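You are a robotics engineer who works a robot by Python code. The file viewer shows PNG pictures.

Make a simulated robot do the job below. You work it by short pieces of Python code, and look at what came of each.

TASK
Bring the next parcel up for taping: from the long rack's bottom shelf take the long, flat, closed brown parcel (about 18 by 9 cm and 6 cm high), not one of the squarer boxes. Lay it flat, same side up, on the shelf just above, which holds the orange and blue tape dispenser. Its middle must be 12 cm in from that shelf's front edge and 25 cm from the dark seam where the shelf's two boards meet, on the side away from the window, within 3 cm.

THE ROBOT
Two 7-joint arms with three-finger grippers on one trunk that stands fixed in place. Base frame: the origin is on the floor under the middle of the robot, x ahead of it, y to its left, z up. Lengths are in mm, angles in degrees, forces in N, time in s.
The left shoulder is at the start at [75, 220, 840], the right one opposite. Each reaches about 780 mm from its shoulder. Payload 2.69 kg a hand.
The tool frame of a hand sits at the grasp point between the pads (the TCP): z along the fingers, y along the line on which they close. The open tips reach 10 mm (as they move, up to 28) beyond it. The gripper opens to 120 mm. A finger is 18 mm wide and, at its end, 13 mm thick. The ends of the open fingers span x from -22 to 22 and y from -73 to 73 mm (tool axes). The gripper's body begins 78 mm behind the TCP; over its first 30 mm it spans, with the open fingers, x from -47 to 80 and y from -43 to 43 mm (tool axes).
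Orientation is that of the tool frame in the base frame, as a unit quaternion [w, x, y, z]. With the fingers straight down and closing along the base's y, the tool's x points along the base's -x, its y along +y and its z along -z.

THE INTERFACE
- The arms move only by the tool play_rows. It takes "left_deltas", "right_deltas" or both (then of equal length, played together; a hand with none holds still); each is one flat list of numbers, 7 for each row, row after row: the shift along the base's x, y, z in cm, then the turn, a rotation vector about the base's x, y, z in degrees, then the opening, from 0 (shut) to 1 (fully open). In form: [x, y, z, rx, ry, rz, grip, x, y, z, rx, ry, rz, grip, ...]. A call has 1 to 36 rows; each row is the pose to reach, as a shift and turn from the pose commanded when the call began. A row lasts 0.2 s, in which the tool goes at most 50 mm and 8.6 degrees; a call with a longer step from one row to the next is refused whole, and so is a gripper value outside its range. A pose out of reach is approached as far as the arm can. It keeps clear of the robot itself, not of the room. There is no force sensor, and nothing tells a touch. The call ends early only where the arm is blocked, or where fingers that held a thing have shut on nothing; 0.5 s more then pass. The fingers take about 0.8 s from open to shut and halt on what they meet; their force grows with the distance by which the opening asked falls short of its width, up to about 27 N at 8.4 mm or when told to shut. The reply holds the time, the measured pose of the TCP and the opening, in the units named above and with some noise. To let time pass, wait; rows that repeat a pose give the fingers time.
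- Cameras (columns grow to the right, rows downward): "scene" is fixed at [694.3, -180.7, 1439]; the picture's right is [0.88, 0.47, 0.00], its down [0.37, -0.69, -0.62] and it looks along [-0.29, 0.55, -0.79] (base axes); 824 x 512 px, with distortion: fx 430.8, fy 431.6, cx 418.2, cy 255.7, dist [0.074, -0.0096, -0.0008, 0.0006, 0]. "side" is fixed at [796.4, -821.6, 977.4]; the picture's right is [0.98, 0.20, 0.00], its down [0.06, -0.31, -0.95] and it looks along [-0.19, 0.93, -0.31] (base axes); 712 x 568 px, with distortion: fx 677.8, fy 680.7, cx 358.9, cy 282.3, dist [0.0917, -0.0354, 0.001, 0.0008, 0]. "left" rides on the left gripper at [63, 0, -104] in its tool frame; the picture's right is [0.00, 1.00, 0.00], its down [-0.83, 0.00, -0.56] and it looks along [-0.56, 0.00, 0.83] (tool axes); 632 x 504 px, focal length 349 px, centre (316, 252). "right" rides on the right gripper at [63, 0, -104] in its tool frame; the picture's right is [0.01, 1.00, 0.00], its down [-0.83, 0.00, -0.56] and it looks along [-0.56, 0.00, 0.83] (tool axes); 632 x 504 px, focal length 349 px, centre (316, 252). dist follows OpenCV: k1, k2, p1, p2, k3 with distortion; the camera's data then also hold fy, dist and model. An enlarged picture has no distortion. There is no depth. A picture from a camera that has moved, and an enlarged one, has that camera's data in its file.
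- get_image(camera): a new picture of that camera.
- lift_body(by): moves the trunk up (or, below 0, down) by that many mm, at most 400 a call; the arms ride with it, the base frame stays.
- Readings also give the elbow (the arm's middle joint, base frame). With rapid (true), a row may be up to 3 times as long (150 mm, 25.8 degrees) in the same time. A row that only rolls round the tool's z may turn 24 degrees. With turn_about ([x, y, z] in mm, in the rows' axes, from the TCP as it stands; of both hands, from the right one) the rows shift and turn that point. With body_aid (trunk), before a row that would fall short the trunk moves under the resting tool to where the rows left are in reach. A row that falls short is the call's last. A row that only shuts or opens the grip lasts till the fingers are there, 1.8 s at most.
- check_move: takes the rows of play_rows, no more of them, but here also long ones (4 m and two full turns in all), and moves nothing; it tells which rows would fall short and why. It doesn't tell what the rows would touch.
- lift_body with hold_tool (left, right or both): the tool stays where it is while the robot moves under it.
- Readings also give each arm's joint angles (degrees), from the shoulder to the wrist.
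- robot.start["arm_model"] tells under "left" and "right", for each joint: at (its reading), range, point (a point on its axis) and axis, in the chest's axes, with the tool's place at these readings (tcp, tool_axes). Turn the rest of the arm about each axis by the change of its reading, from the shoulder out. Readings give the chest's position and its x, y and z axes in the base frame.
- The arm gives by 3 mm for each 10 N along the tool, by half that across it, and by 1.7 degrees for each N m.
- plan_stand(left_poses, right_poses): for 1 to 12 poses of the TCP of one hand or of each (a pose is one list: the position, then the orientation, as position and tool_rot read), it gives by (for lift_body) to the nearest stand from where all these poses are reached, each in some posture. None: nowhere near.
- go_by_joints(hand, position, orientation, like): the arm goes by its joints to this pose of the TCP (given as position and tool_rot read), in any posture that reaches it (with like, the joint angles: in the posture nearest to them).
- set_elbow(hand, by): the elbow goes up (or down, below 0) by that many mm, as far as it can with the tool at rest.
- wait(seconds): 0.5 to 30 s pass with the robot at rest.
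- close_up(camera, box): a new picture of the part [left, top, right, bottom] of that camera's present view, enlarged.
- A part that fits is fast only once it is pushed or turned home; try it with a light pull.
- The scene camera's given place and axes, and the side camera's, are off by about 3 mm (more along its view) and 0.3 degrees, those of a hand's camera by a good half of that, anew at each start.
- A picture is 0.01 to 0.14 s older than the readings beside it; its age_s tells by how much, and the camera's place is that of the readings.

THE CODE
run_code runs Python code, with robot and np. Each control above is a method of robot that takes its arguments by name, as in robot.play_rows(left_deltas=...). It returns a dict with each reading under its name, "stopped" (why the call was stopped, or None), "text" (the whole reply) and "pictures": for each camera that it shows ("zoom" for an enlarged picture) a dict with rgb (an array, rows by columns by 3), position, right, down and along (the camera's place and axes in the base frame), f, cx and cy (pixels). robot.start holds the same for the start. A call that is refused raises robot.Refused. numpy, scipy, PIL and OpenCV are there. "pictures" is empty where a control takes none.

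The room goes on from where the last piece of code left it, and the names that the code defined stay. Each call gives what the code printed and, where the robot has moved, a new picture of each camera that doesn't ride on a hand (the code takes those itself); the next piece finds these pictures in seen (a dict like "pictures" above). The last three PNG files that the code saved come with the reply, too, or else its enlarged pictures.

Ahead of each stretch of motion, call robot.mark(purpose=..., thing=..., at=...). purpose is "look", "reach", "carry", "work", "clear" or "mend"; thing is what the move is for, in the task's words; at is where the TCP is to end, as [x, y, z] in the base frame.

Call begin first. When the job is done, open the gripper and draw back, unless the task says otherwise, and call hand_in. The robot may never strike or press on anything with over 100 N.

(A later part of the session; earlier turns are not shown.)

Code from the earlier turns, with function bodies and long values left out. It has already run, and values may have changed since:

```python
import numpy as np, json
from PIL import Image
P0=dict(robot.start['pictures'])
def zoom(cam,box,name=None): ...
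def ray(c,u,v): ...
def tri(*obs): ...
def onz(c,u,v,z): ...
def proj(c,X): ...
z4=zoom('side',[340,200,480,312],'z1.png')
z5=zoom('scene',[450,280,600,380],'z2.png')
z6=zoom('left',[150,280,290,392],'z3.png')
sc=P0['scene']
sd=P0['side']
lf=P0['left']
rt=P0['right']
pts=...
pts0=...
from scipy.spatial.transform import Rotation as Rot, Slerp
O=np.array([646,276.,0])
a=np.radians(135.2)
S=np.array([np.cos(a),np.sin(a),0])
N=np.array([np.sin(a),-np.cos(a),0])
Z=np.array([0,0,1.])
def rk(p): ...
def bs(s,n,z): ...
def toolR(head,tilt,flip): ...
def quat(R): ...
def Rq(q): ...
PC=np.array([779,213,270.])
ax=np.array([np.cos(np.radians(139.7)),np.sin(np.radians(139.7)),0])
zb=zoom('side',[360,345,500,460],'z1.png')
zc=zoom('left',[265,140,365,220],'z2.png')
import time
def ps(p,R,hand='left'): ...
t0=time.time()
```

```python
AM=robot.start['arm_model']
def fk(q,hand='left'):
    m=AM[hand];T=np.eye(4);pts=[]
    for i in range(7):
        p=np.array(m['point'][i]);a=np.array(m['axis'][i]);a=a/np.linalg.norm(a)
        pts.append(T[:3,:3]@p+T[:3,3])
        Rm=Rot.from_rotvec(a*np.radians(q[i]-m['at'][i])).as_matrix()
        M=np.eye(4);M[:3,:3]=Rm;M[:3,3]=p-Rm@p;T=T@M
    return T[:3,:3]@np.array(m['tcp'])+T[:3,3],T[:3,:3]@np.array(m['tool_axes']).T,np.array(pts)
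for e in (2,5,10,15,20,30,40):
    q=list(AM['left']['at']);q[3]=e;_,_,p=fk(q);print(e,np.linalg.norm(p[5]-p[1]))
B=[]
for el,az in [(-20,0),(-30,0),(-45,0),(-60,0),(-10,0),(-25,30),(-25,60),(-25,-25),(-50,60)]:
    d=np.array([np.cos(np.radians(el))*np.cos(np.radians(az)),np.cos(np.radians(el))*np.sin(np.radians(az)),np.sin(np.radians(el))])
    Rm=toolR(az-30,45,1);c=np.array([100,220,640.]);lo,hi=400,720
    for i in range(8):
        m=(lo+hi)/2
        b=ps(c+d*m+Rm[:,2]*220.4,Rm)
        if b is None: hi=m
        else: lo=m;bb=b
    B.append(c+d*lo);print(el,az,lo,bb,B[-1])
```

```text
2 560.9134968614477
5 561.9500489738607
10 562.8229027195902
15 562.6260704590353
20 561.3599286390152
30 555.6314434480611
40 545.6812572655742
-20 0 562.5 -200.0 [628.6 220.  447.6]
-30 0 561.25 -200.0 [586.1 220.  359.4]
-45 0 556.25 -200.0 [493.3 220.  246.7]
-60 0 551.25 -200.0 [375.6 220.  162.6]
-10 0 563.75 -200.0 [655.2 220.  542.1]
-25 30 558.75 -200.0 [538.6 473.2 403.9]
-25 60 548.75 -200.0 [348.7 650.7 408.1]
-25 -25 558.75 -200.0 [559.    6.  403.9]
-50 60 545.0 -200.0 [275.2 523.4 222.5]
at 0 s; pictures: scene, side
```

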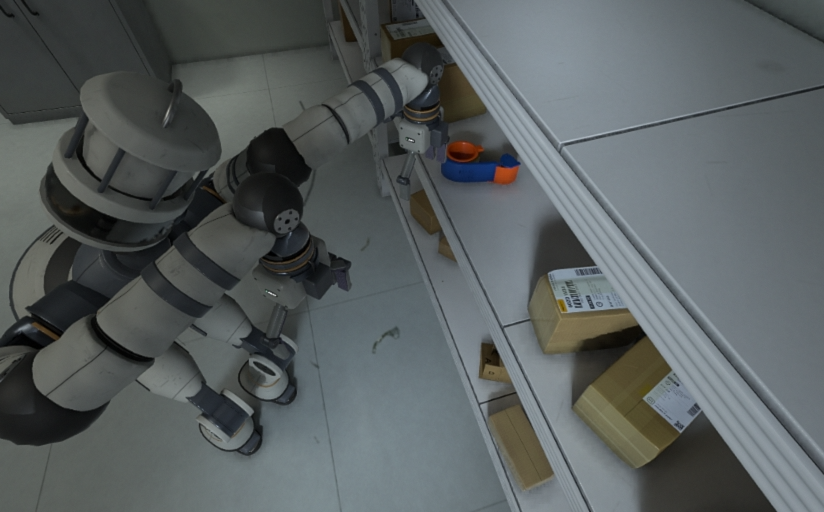

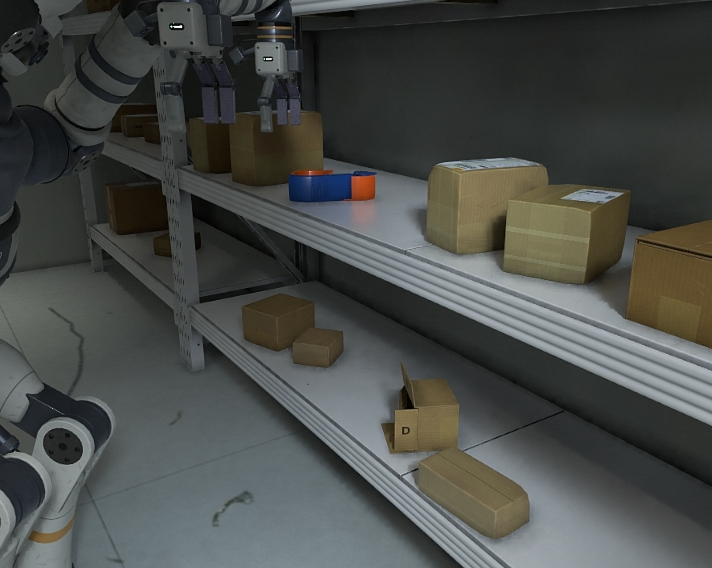

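```python
from scipy.optimize import least_squares
B=np.array(B)
r=least_squares(lambda x:np.linalg.norm(B-x[:3],axis=1)-x[3],[100,220,640,560]);print(r.x,r.fun)
r2=least_squares(lambda x:np.linalg.norm(B-[x[0],219.4,x[1]],axis=1)-x[2],[100,640,560]);print(r2.x,r2.fun)
SH=np.array([r2.x[0],219.4,r2.x[1]])
for head in (-40.3,-30,-20,-10,0):
  for off in (0,30,50,70):
    print(head,off,[(t,round(np.linalg.norm(PC+ax*off-toolR(head,t,1)[:,2]*220.4-SH))) for t in (30,40,45,50,55,60,70)])
def delta(p0,R0,p,Rm,g):
    return [float(v) for v in list((np.array(p)-p0)/10)+list(np.degrees(Rot.from_matrix(Rm@R0.T).as_rotvec()))+[g]]
p0=np.array(robot.start['left_position']);R0=Rq(robot.start['left_tool_rot'])
print(robot.check_move(left_deltas=delta(p0,R0,PC+ax*50,toolR(-40.3,45,0),1))['text'])
print(robot.check_move(left_deltas=delta(p0,R0,PC,toolR(-40.3,45,0),1))['text'])
```

```text
[130.3 221.1 636.6 533.2] [-0.3  0.3 -0.4  0.6  0.1  0.1  0.2 -0.1 -0.4]
[127.4 638.7 536.6] [-0.2  0.5 -0.3  0.4 -0.   0.7  0.2 -0.9 -0.4]
-40.3 0 [(30, 598), (40, 585), (45, 581), (50, 579), (55, 579), (60, 580), (70, 588)]
-40.3 30 [(30, 579), (40, 567), (45, 564), (50, 563), (55, 563), (60, 565), (70, 574)]
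-40.3 50 [(30, 567), (40, 556), (45, 553), (50, 552), (55, 553), (60, 555), (70, 565)]
-40.3 70 [(30, 555), (40, 545), (45, 543), (50, 542), (55, 543), (60, 546), (70, 557)]
-30 0 [(30, 586), (40, 569), (45, 563), (50, 560), (55, 558), (60, 558), (70, 564)]
-30 30 [(30, 566), (40, 551), (45, 545), (50, 542), (55, 541), (60, 542), (70, 549)]
-30 50 [(30, 554), (40, 539), (45, 534), (50, 531), (55, 530), (60, 531), (70, 540)]
-30 70 [(30, 542), (40, 527), (45, 523), (50, 521), (55, 520), (60, 522), (70, 531)]
-20 0 [(30, 577), (40, 557), (45, 550), (50, 545), (55, 542), (60, 542), (70, 547)]
-20 30 [(30, 557), (40, 538), (45, 531), (50, 527), (55, 524), (60, 524), (70, 531)]
-20 50 [(30, 544), (40, 526), (45, 519), (50, 515), (55, 513), (60, 513), (70, 520)]
-20 70 [(30, 531), (40, 514), (45, 508), (50, 504), (55, 503), (60, 503), (70, 511)]
-10 0 [(30, 572), (40, 550), (45, 542), (50, 536), (55, 533), (60, 532), (70, 536)]
-10 30 [(30, 551), (40, 530), (45, 522), (50, 517), (55, 514), (60, 513), (70, 519)]
-10 50 [(30, 537), (40, 517), (45, 510), (50, 505), (55, 502), (60, 501), (70, 508)]
-10 70 [(30, 524), (40, 504), (45, 497), (50, 493), (55, 490), (60, 490), (70, 497)]
0 0 [(30, 570), (40, 548), (45, 540), (50, 534), (55, 530), (60, 528), (70, 533)]
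0 30 [(30, 548), (40, 527), (45, 519), (50, 513), (55, 510), (60, 509), (70, 514)]
0 50 [(30, 534), (40, 513), (45, 505), (50, 500), (55, 497), (60, 496), (70, 502)]
0 70 [(30, 521), (40, 500), (45, 493), (50, 487), (55, 484), (60, 484), (70, 490)]
left hand would fall short: row 1 (row 1: the arm is stretched; short by 159.0 mm and 13.0 degrees; the last pose is in reach with the trunk moved by -200.0 mm; with body_aid the robot looks for a place from which the rows are in reach)
left hand would fall short: row 1 (row 1: the arm is stretched; short by 193.0 mm and 16.0 degrees; no clear posture reaches the last pose from here; with body_aid the robot looks for a place from which the rows are in reach)
at 0 s; pictures: scene, side
```

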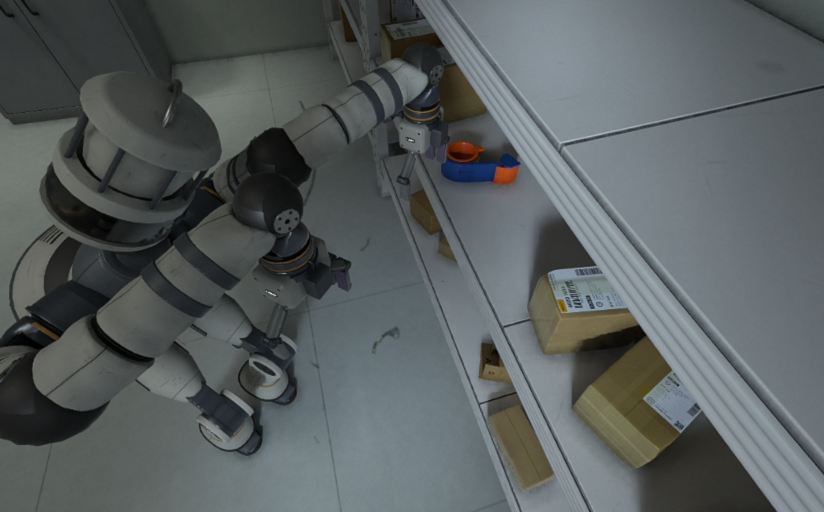

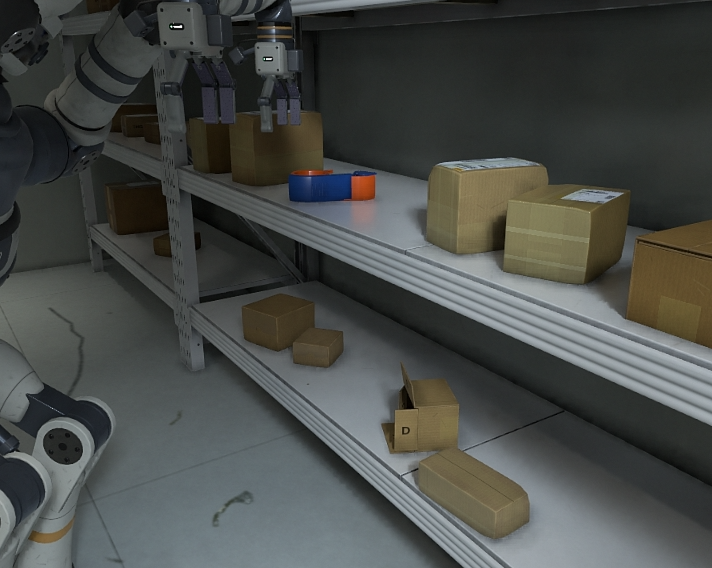

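```python
def pr(n,X,e=None):print(n,np.array(X),'rack',rk(X),e)
pr('A near',*tri((zb,157,538),(zc,123,229),(z5,178,501)))
pr('A far',*tri((zb,111,390),(zc,434,125),(z5,191,319)))
pr('D top out',*tri((zb,181,323),(zc,118,360),(z5,213,430)))
pr('D top hinge',*tri((zb,297,318),(zc,157,465),(z5,299,446)))
c=onz(zb,491,515,233);pr('back near bottom',c)
def ony(cam,u,v,y):
    p,d=ray(cam,u,v);return p+d*(y-p[1])/d[1]
pr('B near top',ony(zb,268,205,345));pr('B far top',ony(zb,211,80,455))
for n,(u,v) in {'disp L':(581/2,402/2),'disp R':(748/2,400/2),'disp M':(660/2,402/2)}.items():pr(n,onz(sd,u,v,670))
for n,(u,v) in {'disp L':(890/2,355/2),'disp R':(1020/2,367/2),'disp M':(940/2,365/2)}.items():pr(n,onz(sc,u,v,670))
pr('box top far-front',*tri((sd,872/2,328/2),(sc,1096/2,546/2)))
pr('box bottom near',*tri((z4,595,278),(z5,508,377)))
pr('box top near',*tri((sd,917/2,343/2),(z5,597,200)))
# beam: silhouettes in rack cross-section
def sec(cam,u,v):
    p,d=ray(cam,u,v);p=rk(p);d=np.array([d@S,d@N,d@Z]);return p[1:],d[1:]/np.linalg.norm(d[1:])
for nm,o in {'side low':(z4,331,452),'scene low':(z5,225,250),'left low':(z6,150,180),'right low':(rt,750/2,677/2),'side top':(z4,331,281)}.items():
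    p,d=sec(*o);print(nm,[(n,round(p[1]+d[1]*(n-p[0])/d[0])) for n in (0,-5,-10,-15,-20,-25)])
```

```text
A near [614.4 341.3 234.8] rack [ 68.5  24.1 234.8] [3.9, 3.4, 0.7]
A far [576.9 448.7 236.4] rack [170.7  73.9 236.4] [3.9, 3.2, 1.0]
D top out [621.4 346.2 328. ] rack [ 66.9  32.5 328. ] [4.3, 3.8, 0.6]
D top hinge [663.4 358.5 326.8] rack [ 45.8  70.8 326.8] [6.4, 8.0, 1.8]
back near bottom [746.2 390.7 233. ] rack [  9.7 152.  233. ] None
B near top [658.2 345.  384.8] rack [ 40.   57.6 384.8] None
B far top [620.1 455.  383.6] rack [144.5 108.8 383.6] None
disp L [335.2 636.5 670. ] rack [474.6  36.8 670. ] None
disp R [518.6 686.8 670. ] rack [379.8 201.7 670. ] None
disp M [422.8 655.3 670. ] rack [425.6 111.9 670. ] None
disp L [347.9 618.9 670. ] rack [453.2  33.3 670. ] None
disp R [507.3 676.8 670. ] rack [380.8 186.6 670. ] None
disp M [414.  632.1 670. ] rack [415.5  89.2 670. ] None
box top far-front [686.9 334.1 806.9] rack [ 11.9  70.1 806.9] [2.6, 2.6]
box bottom near [734.5 253.8 673.9] rack [-78.4  46.6 673.9] [1.7, 1.7]
box top near [732.3 250.8 808.8] rack [-79.   42.9 808.8] [0.3, 0.3]
side low [(0, 603), (-5, 606), (-10, 609), (-15, 612), (-20, 614), (-25, 617)]
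scene low [(0, 569), (-5, 584), (-10, 599), (-15, 614), (-20, 629), (-25, 644)]
left low [(0, 553), (-5, 568), (-10, 583), (-15, 599), (-20, 614), (-25, 630)]
right low [(0, 590), (-5, 595), (-10, 601), (-15, 606), (-20, 611), (-25, 616)]
side top [(0, 663), (-5, 665), (-10, 667), (-15, 670), (-20, 672), (-25, 674)]
at 0 s; pictures: none, as the robot has not moved
```

```python
def chest(pos,pitch):return np.array(pos,float),Rot.from_euler('y',pitch,degrees=True).as_matrix()
CH0=(np.array(robot.start['chest position']),np.array(robot.start['chest axes']).T)
CH1=chest([119,-0.8,644],50)
LIM=np.array(AM['left']['range'])
def fkw(q,CH,hand='left'):
    p,Rm,pts=fk(q,hand);return CH[1]@p+CH[0],CH[1]@Rm,pts@CH[1].T+CH[0]
def ik(p,Rm,q0,CH,w=0.02,wc=0.004):
    mid=LIM.mean(1)
    def f(q):
        a,b,_=fkw(q,CH)
        return np.r_[a-p,np.degrees(Rot.from_matrix(b@Rm.T).as_rotvec())*3,w*(q-q0),wc*(q-mid)]
    r=least_squares(f,np.clip(q0,LIM[:,0]+.01,LIM[:,1]-.01),bounds=(LIM[:,0],LIM[:,1]));return r.x,np.linalg.norm(r.fun[:6])
def tR(head,tilt,roll):return toolR(head,tilt,0)@Rot.from_euler('z',roll,degrees=True).as_matrix()
sm=lambda t:np.clip(t,0,1)**2*(3-2*np.clip(t,0,1))
PA=bs(-60,-140,628)
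def leg1(roll,n=14):
    out=[];a=rk(p0);b=rk(PA)
    for i in range(1,n+1):
        t=i/n;u=0.5*t+0.5*sm(t)
        out.append((bs(a[0]+(b[0]-a[0])*u,a[1]+(b[1]-a[1])*(1-(1-u)**2),a[2]+(b[2]-a[2])*u),tR(-28*u,42*u,roll*u)))
    return out
for roll in (0,180,-180):
    q=np.array(robot.start['left_joint angles']);print('roll',roll)
    L1=leg1(roll)
    for i,(p,Rm) in enumerate(L1):
        q,e=ik(p,Rm,q,CH0)
        if i%4==1:print(q,round(e,1),fkw(q,CH0)[2][3])
    for t in (.5,1):
        C=chest(CH0[0]*(1-t)+CH1[0]*t,36.5+13.5*t);q,e=ik(PA-Z*208*t,Rm,q,C)
    print('low',q,round(e,1),fkw(q,CH1)[2][3])
    for t in (.25,.5,.75,1):
        q,e=ik((PA-Z*208)*(1-t)+t*(PC+30*ax),Rm,q,CH1)
    print('grasp',q,round(e,1),fkw(q,CH1)[2][3])
    print(robot.check_move(left_deltas=sum([delta(p0,R0,p,Rm,1) for p,Rm in L1],[]))['text'])
```

```text
roll 0
[170.  -22.9 -78.7  97.8  53.8 -90.8 -74.2] 0.0 [ 281.4  131.7 1028.5]
[170.  -23.  -60.  101.5  68.6 -81.2 -79. ] 37.8 [ 286.3  128.3 1021.3]
[170.  -23.  -33.3 107.3  93.6 -55.9 -98.3] 30.8 [ 290.4  120.1 1012. ]
[ 165.9  -23.   -17.6  104.5  118.5  -40.3 -120.6] 0.0 [302.  113.7 992. ]
low [ 170.   -23.   -28.7  113.1  126.5  -68.9 -132.5] 49.9 [381.1 118.2 743.8]
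grasp [137.4  -2.9 -32.   46.2 103.2 -39.4 -99.5] 0.0 [422.  219.9 591.3]
left hand would fall short: row 3, 4, 5, 6, 7, 8, 9, 10, 11, 12, 13, 14 (row 3: joint 1, 2 at its end (1 is at the shoulder); short by 27.0 mm and 3.0 degrees; another posture of the arm reaches the last pose; with body_aid the robot looks for a place from which the rows are in reach)
roll 180
[170.  -22.9 -78.7  97.8  53.8 -90.8 -92. ] 0.0 [ 281.4  131.7 1028.5]
[ 170.   -23.   -60.   101.5   68.6  -81.2 -153. ] 37.8 [ 286.3  128.3 1021.3]
[170.   44.9  39.8 114.2 -92.  -39.1 -91.3] 0.1 [249.  412.2 975.4]
[ 156.2   33.    38.1  104.5 -121.6  -21.2 -111.1] 0.0 [306.5 363.6 946.7]
low [ 169.5   42.6   43.4  119.6 -131.6  -32.7 -105.4] 0.0 [340.1 402.1 722.8]
grasp [ 140.3   14.7   13.    46.2 -129.    20.6  -91. ] 0.0 [415.3 287.2 602.7]
left hand would fall short: row 3, 4, 5, 6, 7, 8, 9, 10, 11, 12, 13 (row 3: the arm would meet the robot's body; short by 27.0 mm and 14.0 degrees; another posture of the arm reaches the last pose; with body_aid the robot looks for a place from which the rows are in reach)
roll -180
[169.5 -23.  -79.3  97.8  54.2 -91.2 -56.6] 0.0 [ 282.7  131.3 1026.9]
[170.  -23.  -60.  101.5  68.6 -81.2  -5. ] 37.8 [ 286.3  128.3 1021.3]
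[170.  -23.  -33.3 107.3  93.7 -55.9  38.1] 30.8 [ 290.4  120.1 1012. ]
[167.2 -18.6 -13.2 104.5 118.1 -36.   55.7] 0.0 [ 303.9  132.7 1001. ]
low [170.  -23.  -28.7 113.1 126.5 -68.9  47.5] 50.0 [381.1 118.2 743.8]
grasp [138.   -1.9 -29.2  46.2 100.8 -38.2  80.1] 0.0 [422.3 223.5 593.6]
left hand would fall short: row 3, 4, 5, 6, 7, 8, 9, 10, 11, 12, 13, 14 (row 3: the arm would meet the robot's body; short by 26.0 mm and 10.0 degrees; another posture of the arm reaches the last pose; with body_aid the robot looks for a place from which the rows are in reach)
at 0 s; pictures: scene, side
```

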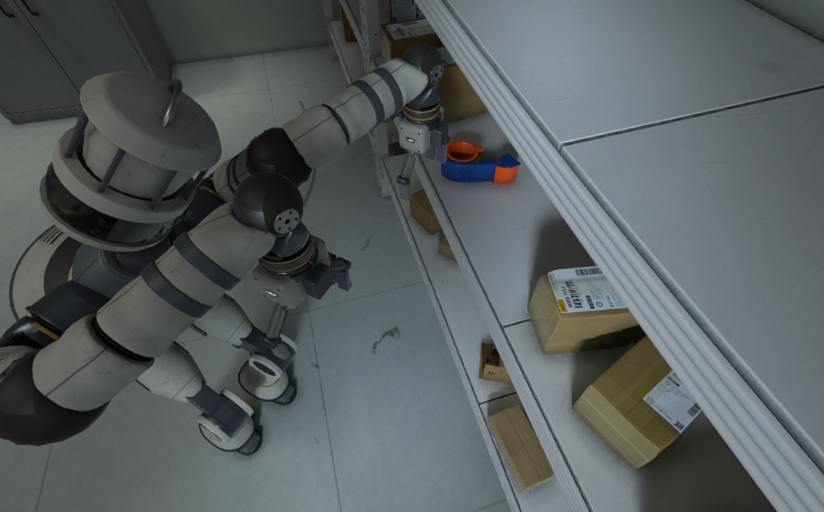

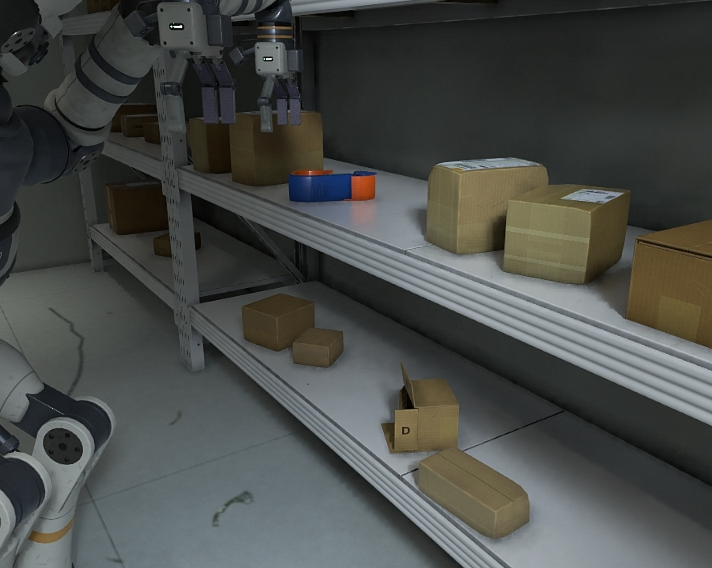

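```python
BOX={'sh0':([-1100,-16,171],[1100,450,234]),'sh1':([-1100,-16,606],[1100,450,671]),'sh2':([-1100,-16,1043],[1100,450,1108]),
     'box':([-85,40,670],[40,300,812]),'disp':([385,25,670],[560,230,740])}
def dbox(P,b):
    r=rk(P);d=np.maximum(np.maximum(np.array(b[0])-r,r-np.array(b[1])),0);return np.linalg.norm(d,axis=-1)
HP=np.array([[x,y,z,0] for x in(-22,22) for y in(-76,76) for z in(12,-40)]+[[x,y,z,0] for x in(-50,40) for y in(-45,45) for z in(-78,-135)]+[[x,y,z,0] for x,z in((62,-88),(84,-102),(68,-130)) for y in(-17,17)]+[[0,0,-150,36],[0,0,-185,38],[0,0,-220,42]],float)
def bodypts(p,Rm,el=None):
    P=HP[:,:3]@Rm.T+p;r=HP[:,3]
    if el is not None:
        w=p-Rm[:,2]*220.4;F=np.array([w+(el-w)*t for t in np.linspace(.15,1,7)]);P=np.r_[P,F];r=np.r_[r,[42]*6,58]
    return P,r
def clear(p,Rm,el=None):
    P,r=bodypts(p,Rm,el);return {k:int((dbox(P,b)-r).min()) for k,b in BOX.items()}
RG=toolR(-29,42,0)
PA=np.array([540,205,748.])+RG[:,2]*220.4;print(PA,rk(PA))
qs=np.array(robot.start['left_joint angles'])
qe,e=ik(PA,RG,np.array([150,0,0,76,90,-40,-100.]),CH0);print(qe,e)
for t in np.linspace(0,1,11):
    q=qs+(qe-qs)*t;p,Rm,pts=fkw(q,CH0);print(round(t,1),rk(p),rk(pts[5]),Rm[:,2].round(2),clear(p,Rm,pts[3]))
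```

```text
[669.  133.5 584.2] [-116.7  -84.9  584.2]
[ 151.9   -5.2   -4.1   76.8   94.3  -21.7 -110.5] 0.016749188235366044
0.0 [277.2 -89.5 858.7] [ 277.3  -89.4 1079.1] [-0. -0. -1.] {'sh0': 612, 'sh1': 175, 'sh2': 31, 'box': 240, 'disp': 135}
0.1 [243.2 -60.  819.3] [ 252.2  -67.4 1039.4] [ 0.1 -0.  -1. ] {'sh0': 572, 'sh1': 135, 'sh2': 9, 'box': 198, 'disp': 109}
0.2 [203.8 -38.3 779.7] [226.5 -52.  998.5] [ 0.1 -0.  -1. ] {'sh0': 531, 'sh1': 94, 'sh2': 15, 'box': 154, 'disp': 130}
0.3 [160.4 -24.6 741.5] [200.3 -43.2 957.5] [ 0.2 -0.1 -1. ] {'sh0': 492, 'sh1': 55, 'sh2': 48, 'box': 107, 'disp': 166}
0.4 [115.1 -18.6 706.2] [174.  -40.7 917.5] [ 0.3 -0.1 -1. ] {'sh0': 456, 'sh1': 19, 'sh2': 86, 'box': 63, 'disp': 175}
0.5 [ 69.4 -19.4 674.9] [147.7 -44.1 879.5] [ 0.3 -0.2 -0.9] {'sh0': 424, 'sh1': 0, 'sh2': 119, 'box': 22, 'disp': 206}
0.6 [ 25.  -25.8 648.2] [121.8 -52.9 844.4] [ 0.4 -0.2 -0.9] {'sh0': 396, 'sh1': 0, 'sh2': 149, 'box': 0, 'disp': 245}
0.7 [-16.7 -36.5 626.3] [ 96.4 -66.2 813.2] [ 0.5 -0.3 -0.8] {'sh0': 374, 'sh1': 0, 'sh2': 174, 'box': 4, 'disp': 269}
0.8 [-54.6 -50.5 608.7] [ 71.7 -83.3 786.4] [ 0.5 -0.3 -0.8] {'sh0': 355, 'sh1': 0, 'sh2': 194, 'box': 22, 'disp': 292}
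0.9 [-88.1 -66.7 595. ] [  47.9 -103.2  764.5] [ 0.6 -0.3 -0.8] {'sh0': 339, 'sh1': 0, 'sh2': 210, 'box': 45, 'disp': 317}
1.0 [-116.7  -84.9  584.2] [  25.2 -125.   748. ] [ 0.6 -0.3 -0.7] {'sh0': 326, 'sh1': 0, 'sh2': 213, 'box': 68, 'disp': 338}
at 0 s; pictures: none, as the robot has not moved
```

```python
m=AM['left'];PT=np.array(m['point']);AXS=np.array(m['axis']);AXS/=np.linalg.norm(AXS,axis=1)[:,None];AT=np.array(m['at'])
KS=[np.array([[0,-a[2],a[1]],[a[2],0,-a[0]],[-a[1],a[0],0]]) for a in AXS]
def fkb(Q,CH):
    n=len(Q);Rm=np.tile(CH[1],(n,1,1));t=np.tile(CH[0],(n,1));pts=[]
    for i in range(7):
        pts.append(Rm@PT[i]+t);th=np.radians(Q[:,i]-AT[i])[:,None,None]
        Ri=np.eye(3)+np.sin(th)*KS[i]+(1-np.cos(th))*(KS[i]@KS[i])
        t=t+np.einsum('nij,nj->ni',Rm,PT[i]-Ri@PT[i]);Rm=Rm@Ri
    return Rm@np.array(m['tcp'])+t,Rm@np.array(m['tool_axes']).T,np.stack(pts,1)
def opt(qs,pe,Re,qe,CH,n=16,cl=42):
    lo=LIM[:,0]+3;hi=LIM[:,1]-1.5
    def f(x):
        Q=np.r_[[qs],x.reshape(n,7)];p,Rm,pts=fkb(Q,CH)
        P=np.einsum('nij,kj->nki',Rm,HP[:,:3])+p[:,None]
        res=[(p[-1]-pe)*3,((Rm[-1]-Re)*600).ravel()]
        for b in BOX.values():res.append((np.maximum(cl-(dbox(P[1:],b)-HP[:,3]),0)*2).ravel())
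        res+=[np.diff(p,axis=0).ravel()*.3,np.diff(p,2,axis=0).ravel()*1,np.diff(Rm,axis=0).ravel()*70,np.diff(Rm,2,axis=0).ravel()*150,np.diff(Q,axis=0).ravel()*.6,np.diff(Q,2,axis=0).ravel()*1.5]
        res.append(np.maximum(145-pts[1:,3,1],0))
        return np.concatenate(res)
    x0=np.clip(np.linspace(qs,qe,n+1)[1:],lo+.1,hi-.1)
    r=least_squares(f,x0.ravel(),bounds=(np.tile(lo,n),np.tile(hi,n)),max_nfev=60)
    return r.x.reshape(n,7)
PA=bs(-100,-128,575)
Q1=opt(qs,PA,RG,qe,CH0)
pp,RR,pts=fkb(Q1,CH0)
for q,p,Rm,pt in zip(Q1,pp,RR,pts):print(q,rk(p),(Rm[:,2]*100).round(),pt[3],min(clear(p,Rm,pt[3]).values()))
rows1=sum([delta(p0,R0,p,Rm,1) for p,Rm in zip(pp,RR)],[])
print(np.array(rows1).reshape(-1,7))
print(robot.check_move(left_deltas=rows1)['text'])
```

```text
Traceback (most recent call last):
  File "code13", line 25, in <module>
    Q1=opt(qs,PA,RG,qe,CH0)
  File "code13", line 22, in opt
    r=least_squares(f,x0.ravel(),bounds=(np.tile(lo,n),np.tile(hi,n)),max_nfev=60)
  File "code13", line 17, in f
    for b in BOX.values():res.append((np.maximum(cl-(dbox(P[1:],b)-HP[:,3]),0)*2).ravel())
                                                     ~~~~~~~~~~~~~^~~~~~~~
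ValueError: operands could not be broadcast together with shapes (25,16) (25,)
at 0 s; pictures: none, as the robot has not moved
```

```python
RKM=np.array([S,N,Z]).T
def rk(p):return (np.array(p)-O)@RKM
def dbox(P,b):
    r=rk(P);d=np.maximum(np.array(b[0])-r,r-np.array(b[1]));return np.linalg.norm(np.maximum(d,0),axis=-1)+np.minimum(d.max(-1),0)
t0=time.time();Q1=opt(qs,PA,RG,qe,CH0);print(time.time()-t0)
pp,RR,pts=fkb(Q1,CH0)
for q,p,Rm,pt in zip(Q1,pp,RR,pts):print(q,rk(p),(Rm[:,2]*100).round(),pt[3],min(clear(p,Rm,pt[3]).values()))
rows1=sum([delta(p0,R0,p,Rm,1) for p,Rm in zip(pp,RR)],[])
print(np.array(rows1).reshape(-1,7))
print(robot.check_move(left_deltas=rows1)['text'])
```

```text
2.1834490299224854
[168.5 -19.3 -81.3  96.9  53.7 -94.  -76.6] [262.7 -98.7 833.5] [   5.   -5. -100.] [ 289.2  149.5 1027.3] 39
[168.3 -20.  -77.9 101.5  57.6 -91.9 -79.7] [ 248.  -105.1  808.4] [  9. -12. -99.] [ 290.2  145.9 1024.7] 44
[168.4 -20.  -73.6 105.1  61.2 -89.6 -82.6] [ 232.1 -110.6  783.8] [ 12. -18. -98.] [ 291.1  145.5 1023.4] 54
[168.5 -20.  -68.8 108.1  65.  -86.9 -85.3] [ 214.1 -116.4  759.9] [ 15. -23. -96.] [ 292.2  145.  1021.9] 70
[168.5 -19.8 -63.8 110.6  68.9 -83.9 -87.9] [ 194.5 -122.2  736.9] [ 18. -28. -94.] [ 293.6  144.6 1020.2] 52
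[168.5 -19.7 -58.4 112.4  73.  -80.4 -90.4] [ 173.1 -127.6  715.1] [ 21. -32. -92.] [ 295.   144.3 1018.3] 41
[168.5 -19.4 -52.7 113.6  77.2 -76.4 -92.9] [ 150.  -132.1  694.6] [ 24. -35. -91.] [ 296.4  144.2 1016.5] 41
[168.4 -18.9 -46.9 113.9  81.6 -71.7 -95.4] [ 125.4 -134.6  676. ] [ 27. -36. -89.] [ 298.   144.6 1014.6] 42
[168.1 -18.5 -41.3 113.5  86.1 -66.7 -98. ] [  99.5 -136.2  658.8] [ 31. -37. -88.] [ 300.2  144.8 1011.9] 42
[ 167.5  -18.1  -35.8  112.4   90.7  -61.5 -100.8] [  72.5 -137.   643.1] [ 35. -38. -86.] [ 303.2  144.9 1007.9] 42
[ 166.4  -17.7  -30.7  110.5   95.4  -56.2 -104. ] [  44.7 -137.3  628.7] [ 38. -37. -84.] [ 307.   145.  1002.6] 42
[ 165.   -17.3  -25.9  108.   100.1  -51.  -107.4] [  16.3 -137.1  615.4] [ 42. -37. -83.] [311.6 145.  995.9] 41
[ 163.2  -16.9  -21.5  104.7  104.8  -45.7 -111.3] [ -12.4 -136.2  603.4] [ 46. -36. -81.] [316.9 144.9 987.4] 41
[ 160.9  -16.5  -17.6  100.7  109.4  -40.5 -115.5] [ -41.4 -134.4  592.7] [ 50. -35. -79.] [322.8 144.9 977.2] 41
[ 158.2  -16.2  -14.1   95.8  114.   -35.4 -120.1] [ -70.6 -131.6  583.2] [ 54. -34. -77.] [329.1 144.7 965.1] 41
[ 155.2  -16.1  -11.1   90.2  118.6  -30.4 -125.1] [ -99.7 -128.3  574.9] [ 58. -33. -74.] [335.4 144.2 950.9] 41
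[[  0.4  -1.8  -2.5  -2.9  -2.8  -1.7   1. ]
 [  1.   -3.2  -5.   -6.4  -5.2  -3.6   1. ]
 [  1.7  -4.8  -7.5  -9.9  -7.5  -5.6   1. ]
 [  2.6  -6.4  -9.9 -12.9  -9.7  -7.6   1. ]
 [  3.6  -8.2 -12.2 -15.4 -11.8  -9.5   1. ]
 [  4.7 -10.1 -14.4 -17.4 -14.  -11.4   1. ]
 [  6.  -12.1 -16.4 -18.7 -16.4 -13.3   1. ]
 [  7.6 -14.  -18.3 -19.3 -19.  -15.2   1. ]
 [  9.3 -15.9 -20.  -19.3 -21.6 -17.    1. ]
 [ 11.2 -17.9 -21.6 -18.8 -24.4 -18.7   1. ]
 [ 13.2 -19.9 -23.  -18.1 -27.1 -20.4   1. ]
 [ 15.2 -21.8 -24.3 -17.  -29.9 -22.    1. ]
 [ 17.3 -23.8 -25.5 -15.7 -32.7 -23.5   1. ]
 [ 19.5 -25.7 -26.6 -14.2 -35.5 -25.    1. ]
 [ 21.7 -27.6 -27.5 -12.5 -38.3 -26.3   1. ]
 [ 24.  -29.4 -28.4 -10.6 -41.  -27.6   1. ]]
every row is in reach
at 0 s; pictures: scene, side
```

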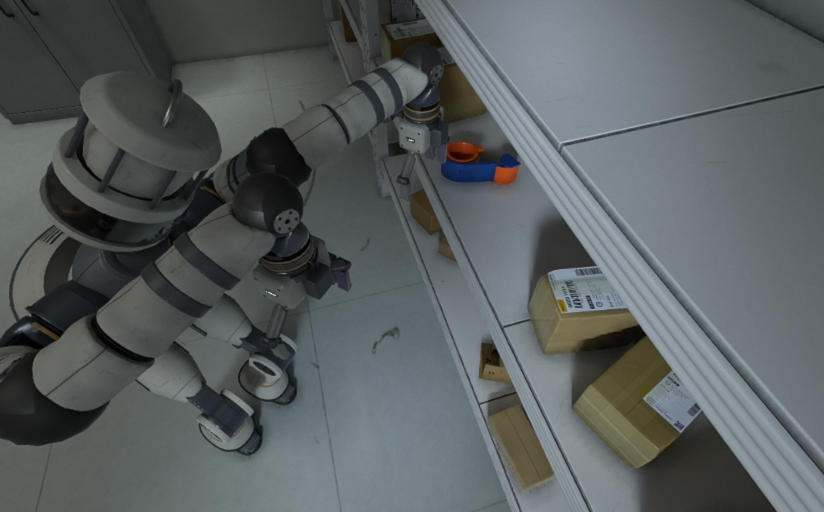

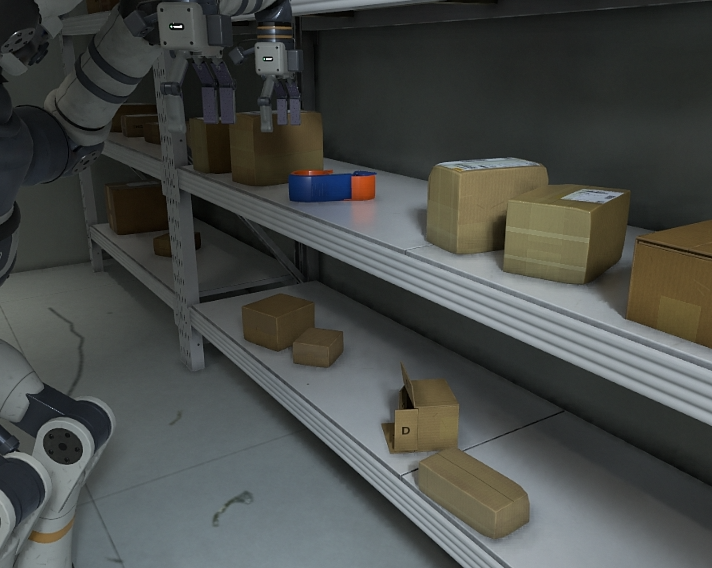

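```python
def st(r):
    print(r['text']);global last;last=r
robot.mark(purpose='reach',thing='long flat brown parcel',at=[756,232,272])
r=robot.play_rows(left_deltas=rows1);st(r)
h=robot.get_image(camera='left')['pictures']['left'];Image.fromarray(h['rgb']).save('l.png')
```

```text
time_s: 4.5
left_position: [628.5, 116.5, 575.2]
left_tool_rot: [0.345, 0.234, 0.905, -0.09]
left_width: 120.1
left_joint angles: [155.6, -11.1, -5.8, 89.6, 117.5, -25.5, -129.5]
left_elbow: [338.5, 167.6, 954.3]
right_position: [405.1, 30.4, 894.3]
right_tool_rot: [0.0, 0.0, 1.0, 0.0]
right_width: 120.1
right_joint angles: [163.4, 2.1, 94.6, 67.8, 123.3, 107.8, -107.4]
right_elbow: [306.6, -204.6, 1021.1]
left joints allow a turn about the tool's z of: [20.0, -360.0]
trunk travel left (down, up): [-208.0, 230.0]
chest position: [58.4, 0.2, 853.2]
chest axes: [[0.8044, 0.0, -0.594], [0.0, 1.0, 0.0], [0.594, 0.0, 0.8044]]
at 5 s; pictures: scene, side, l.png
```

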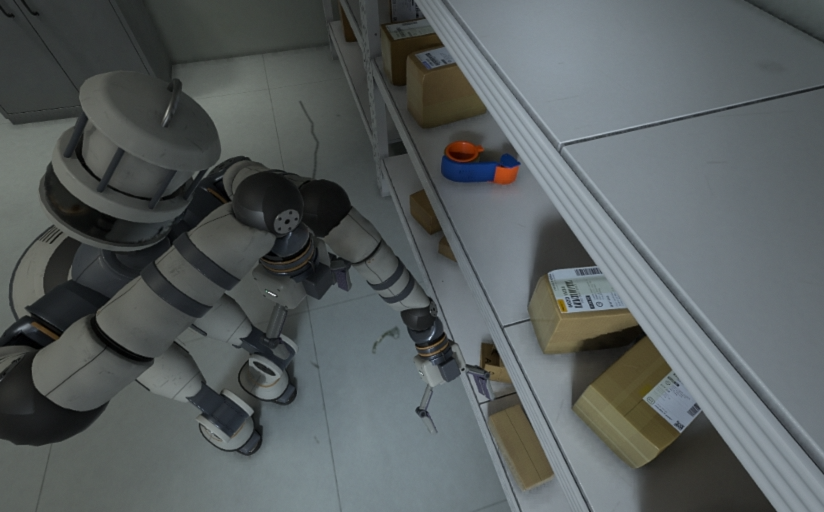

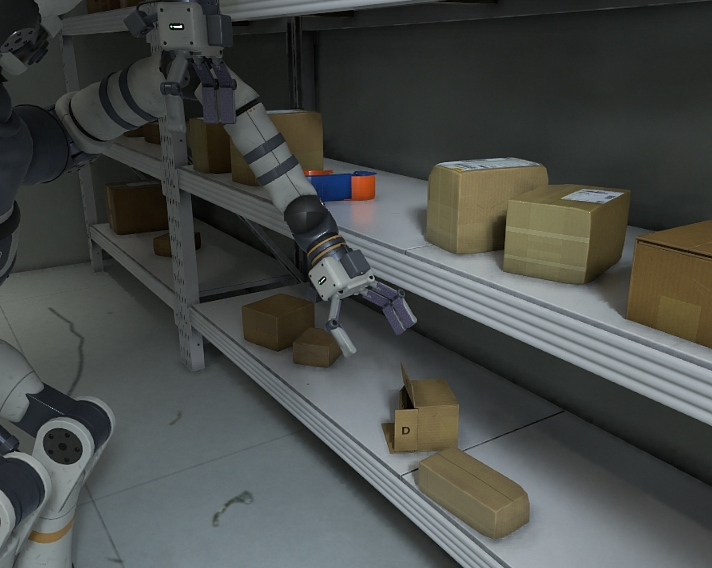

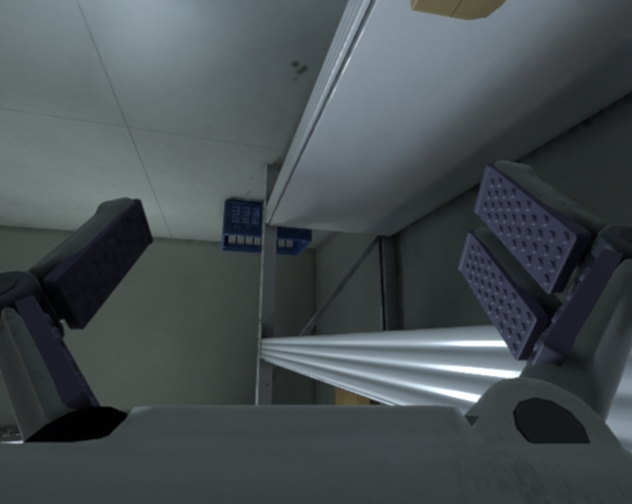

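```python
robot.mark(purpose='reach',thing='long flat brown parcel',at=[756,232,272])
r=robot.lift_body(by=-208);st(r)
h1=robot.get_image(camera='left')['pictures']['left'];Image.fromarray(h1['rgb']).save('l.png')
hr=robot.get_image(camera='right')['pictures']['right'];Image.fromarray(hr['rgb']).save('r.png')
```

```text
time_s: 6.5
left_position: [627.9, 115.3, 467.7]
left_tool_rot: [0.344, 0.233, 0.905, -0.089]
left_width: 120.1
left_joint angles: [167.9, -12.2, -4.8, 99.3, 126.2, -28.0, -138.6]
left_elbow: [356.5, 161.0, 858.9]
left hand out of reach, approached as far as the arm can: row 1 (row 1: the arm would meet the other arm; short by 100.0 mm and 0.0 degrees)
right_position: [405.5, 29.8, 787.6]
right_tool_rot: [0.0, 0.0, 1.0, 0.0]
right_width: 120.1
right_joint angles: [169.5, 3.4, 101.5, 73.9, 122.6, 110.4, -99.7]
right_elbow: [338.6, -209.5, 900.9]
trunk travel left (down, up): [-100.0, 338.0]
chest position: [90.4, 0.0, 738.6]
chest axes: [[0.7213, 0.0, -0.6927], [0.0, 1.0, 0.0], [0.6927, 0.0, 0.7213]]
at 7 s; pictures: scene, side, l.png, r.png
```

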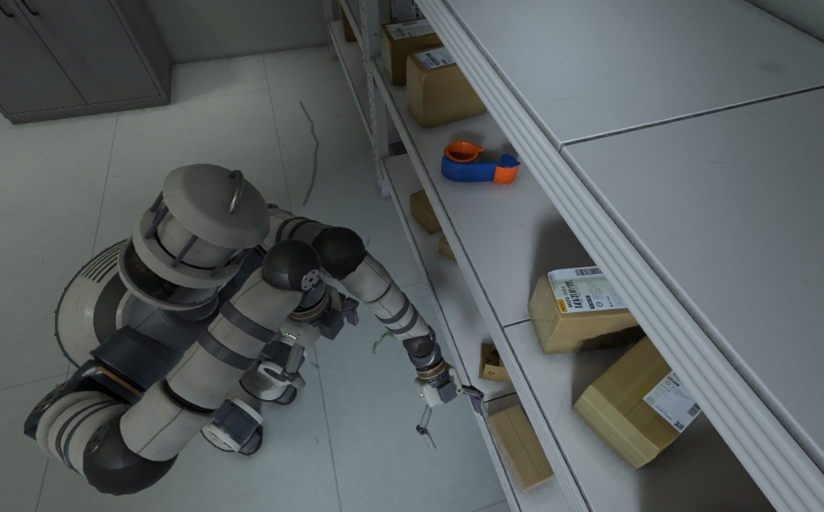

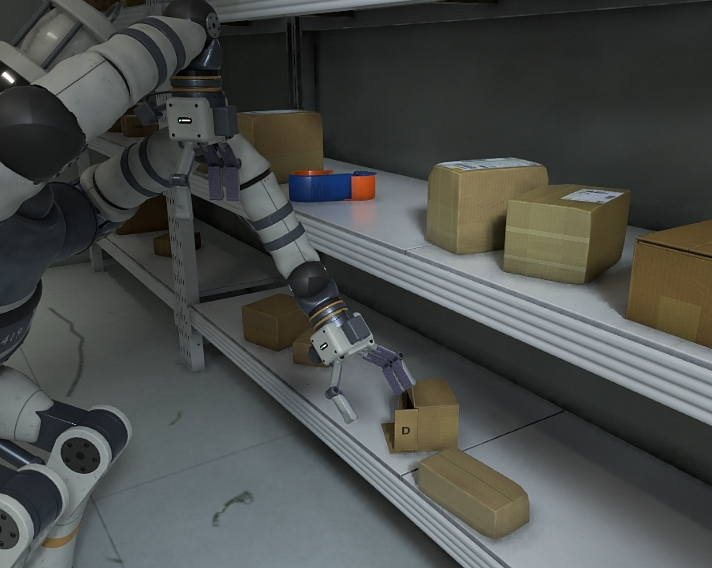

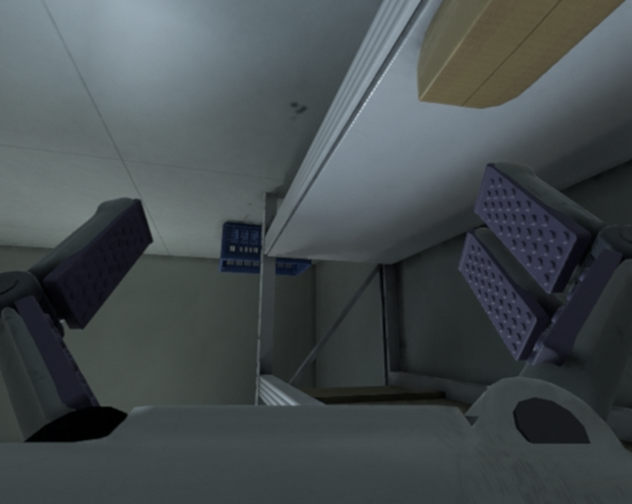

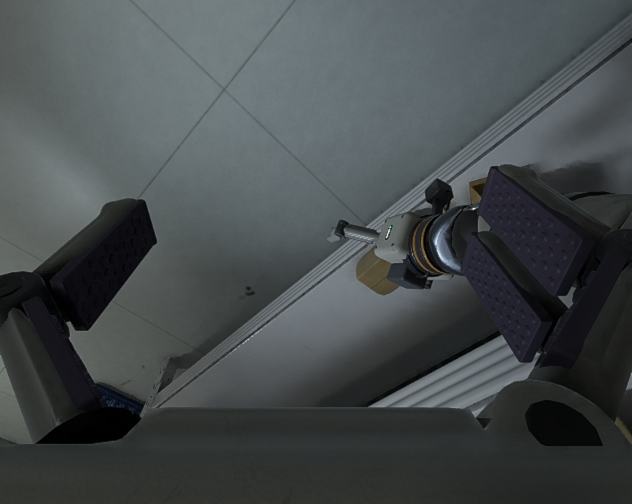

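```python
def cur(h='left'):return np.array(last[h+'_position']),Rq(last[h+'_tool_rot'])
def CHc():return np.array(last['chest position']),np.array(last['chest axes']).T
pl,Rl=cur();pr_,Rr=cur('right')
PB=bs(-140,-80,447)
n=6
us=[0.5*t+0.5*sm(t) for t in np.arange(1,n+1)/n]
lrows=sum([delta(pl,Rl,pl+(PB-pl)*u,Rl,1) for u in us],[])
for d in ([0,-100,0],[20,-100,-60],[40,-100,-100],[60,-110,-130]):
    rrows=sum([delta(pr_,Rr,pr_+np.array(d)*u,Rr,1) for u in us],[])
    print(d,robot.check_move(left_deltas=lrows,right_deltas=rrows)['text'])
print(clear(PB,Rl))
q=np.array(last['left_joint angles']);q,e=ik(PB,Rl,q,CHc());print(q,e,fkw(q,CHc())[2][3])
CH1=chest([119,0,635],50.5)
q,e=ik(PB-Z*100,Rl,q,CH1);print(q,e,fkw(q,CH1)[2][3])
```

```text
[0, -100, 0] every row is in reach
[20, -100, -60] every row is in reach
[40, -100, -100] every row is in reach
[60, -110, -130] every row is in reach
{'sh0': 189, 'sh1': 42, 'sh2': 401, 'box': 127, 'disp': 372}
[ 157.1   -9.1   -6.2   78.2  104.9  -23.  -117.3] 0.025420374956468355 [380.6 177.1 812.7]
[ 167.8  -12.6   -8.7   87.7  116.4  -27.4 -126.3] 0.017650906237629355 [398.  160.8 725.3]
at 7 s; pictures: scene, side
```

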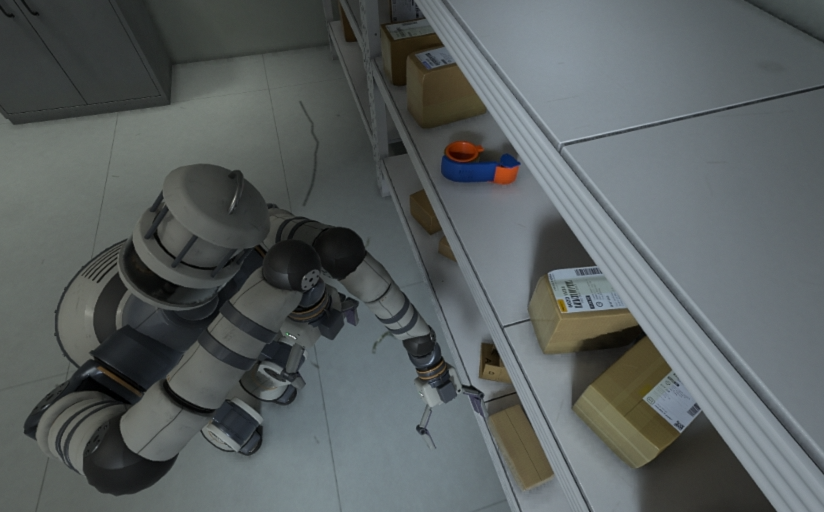

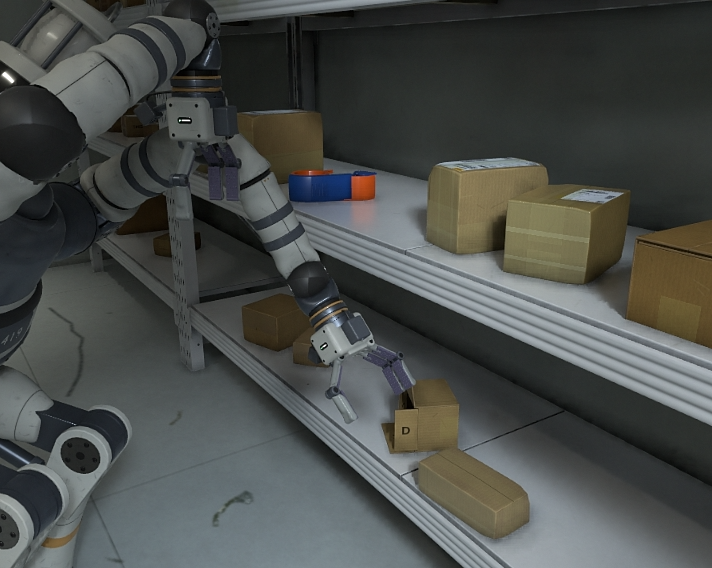

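```python
rrows=sum([delta(pr_,Rr,pr_+np.array([40,-100,-80])*u,Rr,1) for u in us],[])
robot.mark(purpose='reach',thing='long flat brown parcel',at=[756,232,272])
r=robot.play_rows(left_deltas=lrows,right_deltas=rrows);st(r)
if r['stopped'] is None and np.linalg.norm(cur()[0]-PB)<6:
    r=robot.lift_body(by=r['trunk travel left (down, up)'][0]);st(r)
h2=robot.get_image(camera='left')['pictures']['left'];Image.fromarray(h2['rgb']).resize((1264,1008),Image.LANCZOS).save('l.png')
```

```text
time_s: 8.8
left_position: [687.9, 121.2, 445.4]
left_tool_rot: [0.344, 0.233, 0.905, -0.089]
left_width: 120.1
left_joint angles: [157.6, -4.1, 0.5, 78.9, 103.9, -17.7, -122.9]
left_elbow: [382.6, 201.1, 815.5]
right_position: [445.8, -71.0, 707.3]
right_tool_rot: [-0.001, 0.0, 1.0, 0.0]
right_width: 120.1
right_joint angles: [159.2, 23.8, 97.4, 94.2, 115.3, 105.0, -104.7]
right_elbow: [356.1, -313.2, 847.4]
left joints allow a turn about the tool's z of: [60.0, -360.0]
right joints allow a turn about the tool's z of: [280.0, -70.0]
trunk travel left (down, up): [-100.0, 338.0]
chest position: [90.5, 0.0, 738.3]
chest axes: [[0.7211, 0.0, -0.6929], [0.0, 1.0, 0.0], [0.6929, 0.0, 0.7211]]
time_s: 10.6
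left_position: [686.9, 119.4, 346.2]
left_tool_rot: [0.344, 0.233, 0.905, -0.089]
left_width: 120.1
left_joint angles: [162.2, -14.7, -11.3, 86.4, 119.0, -29.5, -126.3]
left_elbow: [400.3, 151.4, 723.4]
right_position: [444.9, -69.7, 607.9]
right_tool_rot: [-0.001, 0.0, 1.0, 0.0]
right_width: 120.1
right_joint angles: [164.2, 25.7, 96.5, 101.0, 117.7, 102.2, -100.3]
right_elbow: [371.0, -320.0, 758.0]
trunk travel left (down, up): [0.0, 438.0]
chest position: [115.9, 0.8, 646.7]
chest axes: [[0.6746, 0.0, -0.7381], [0.0, 1.0, 0.0], [0.7381, 0.0, 0.6746]]
at 11 s; pictures: scene, side, l.png
```

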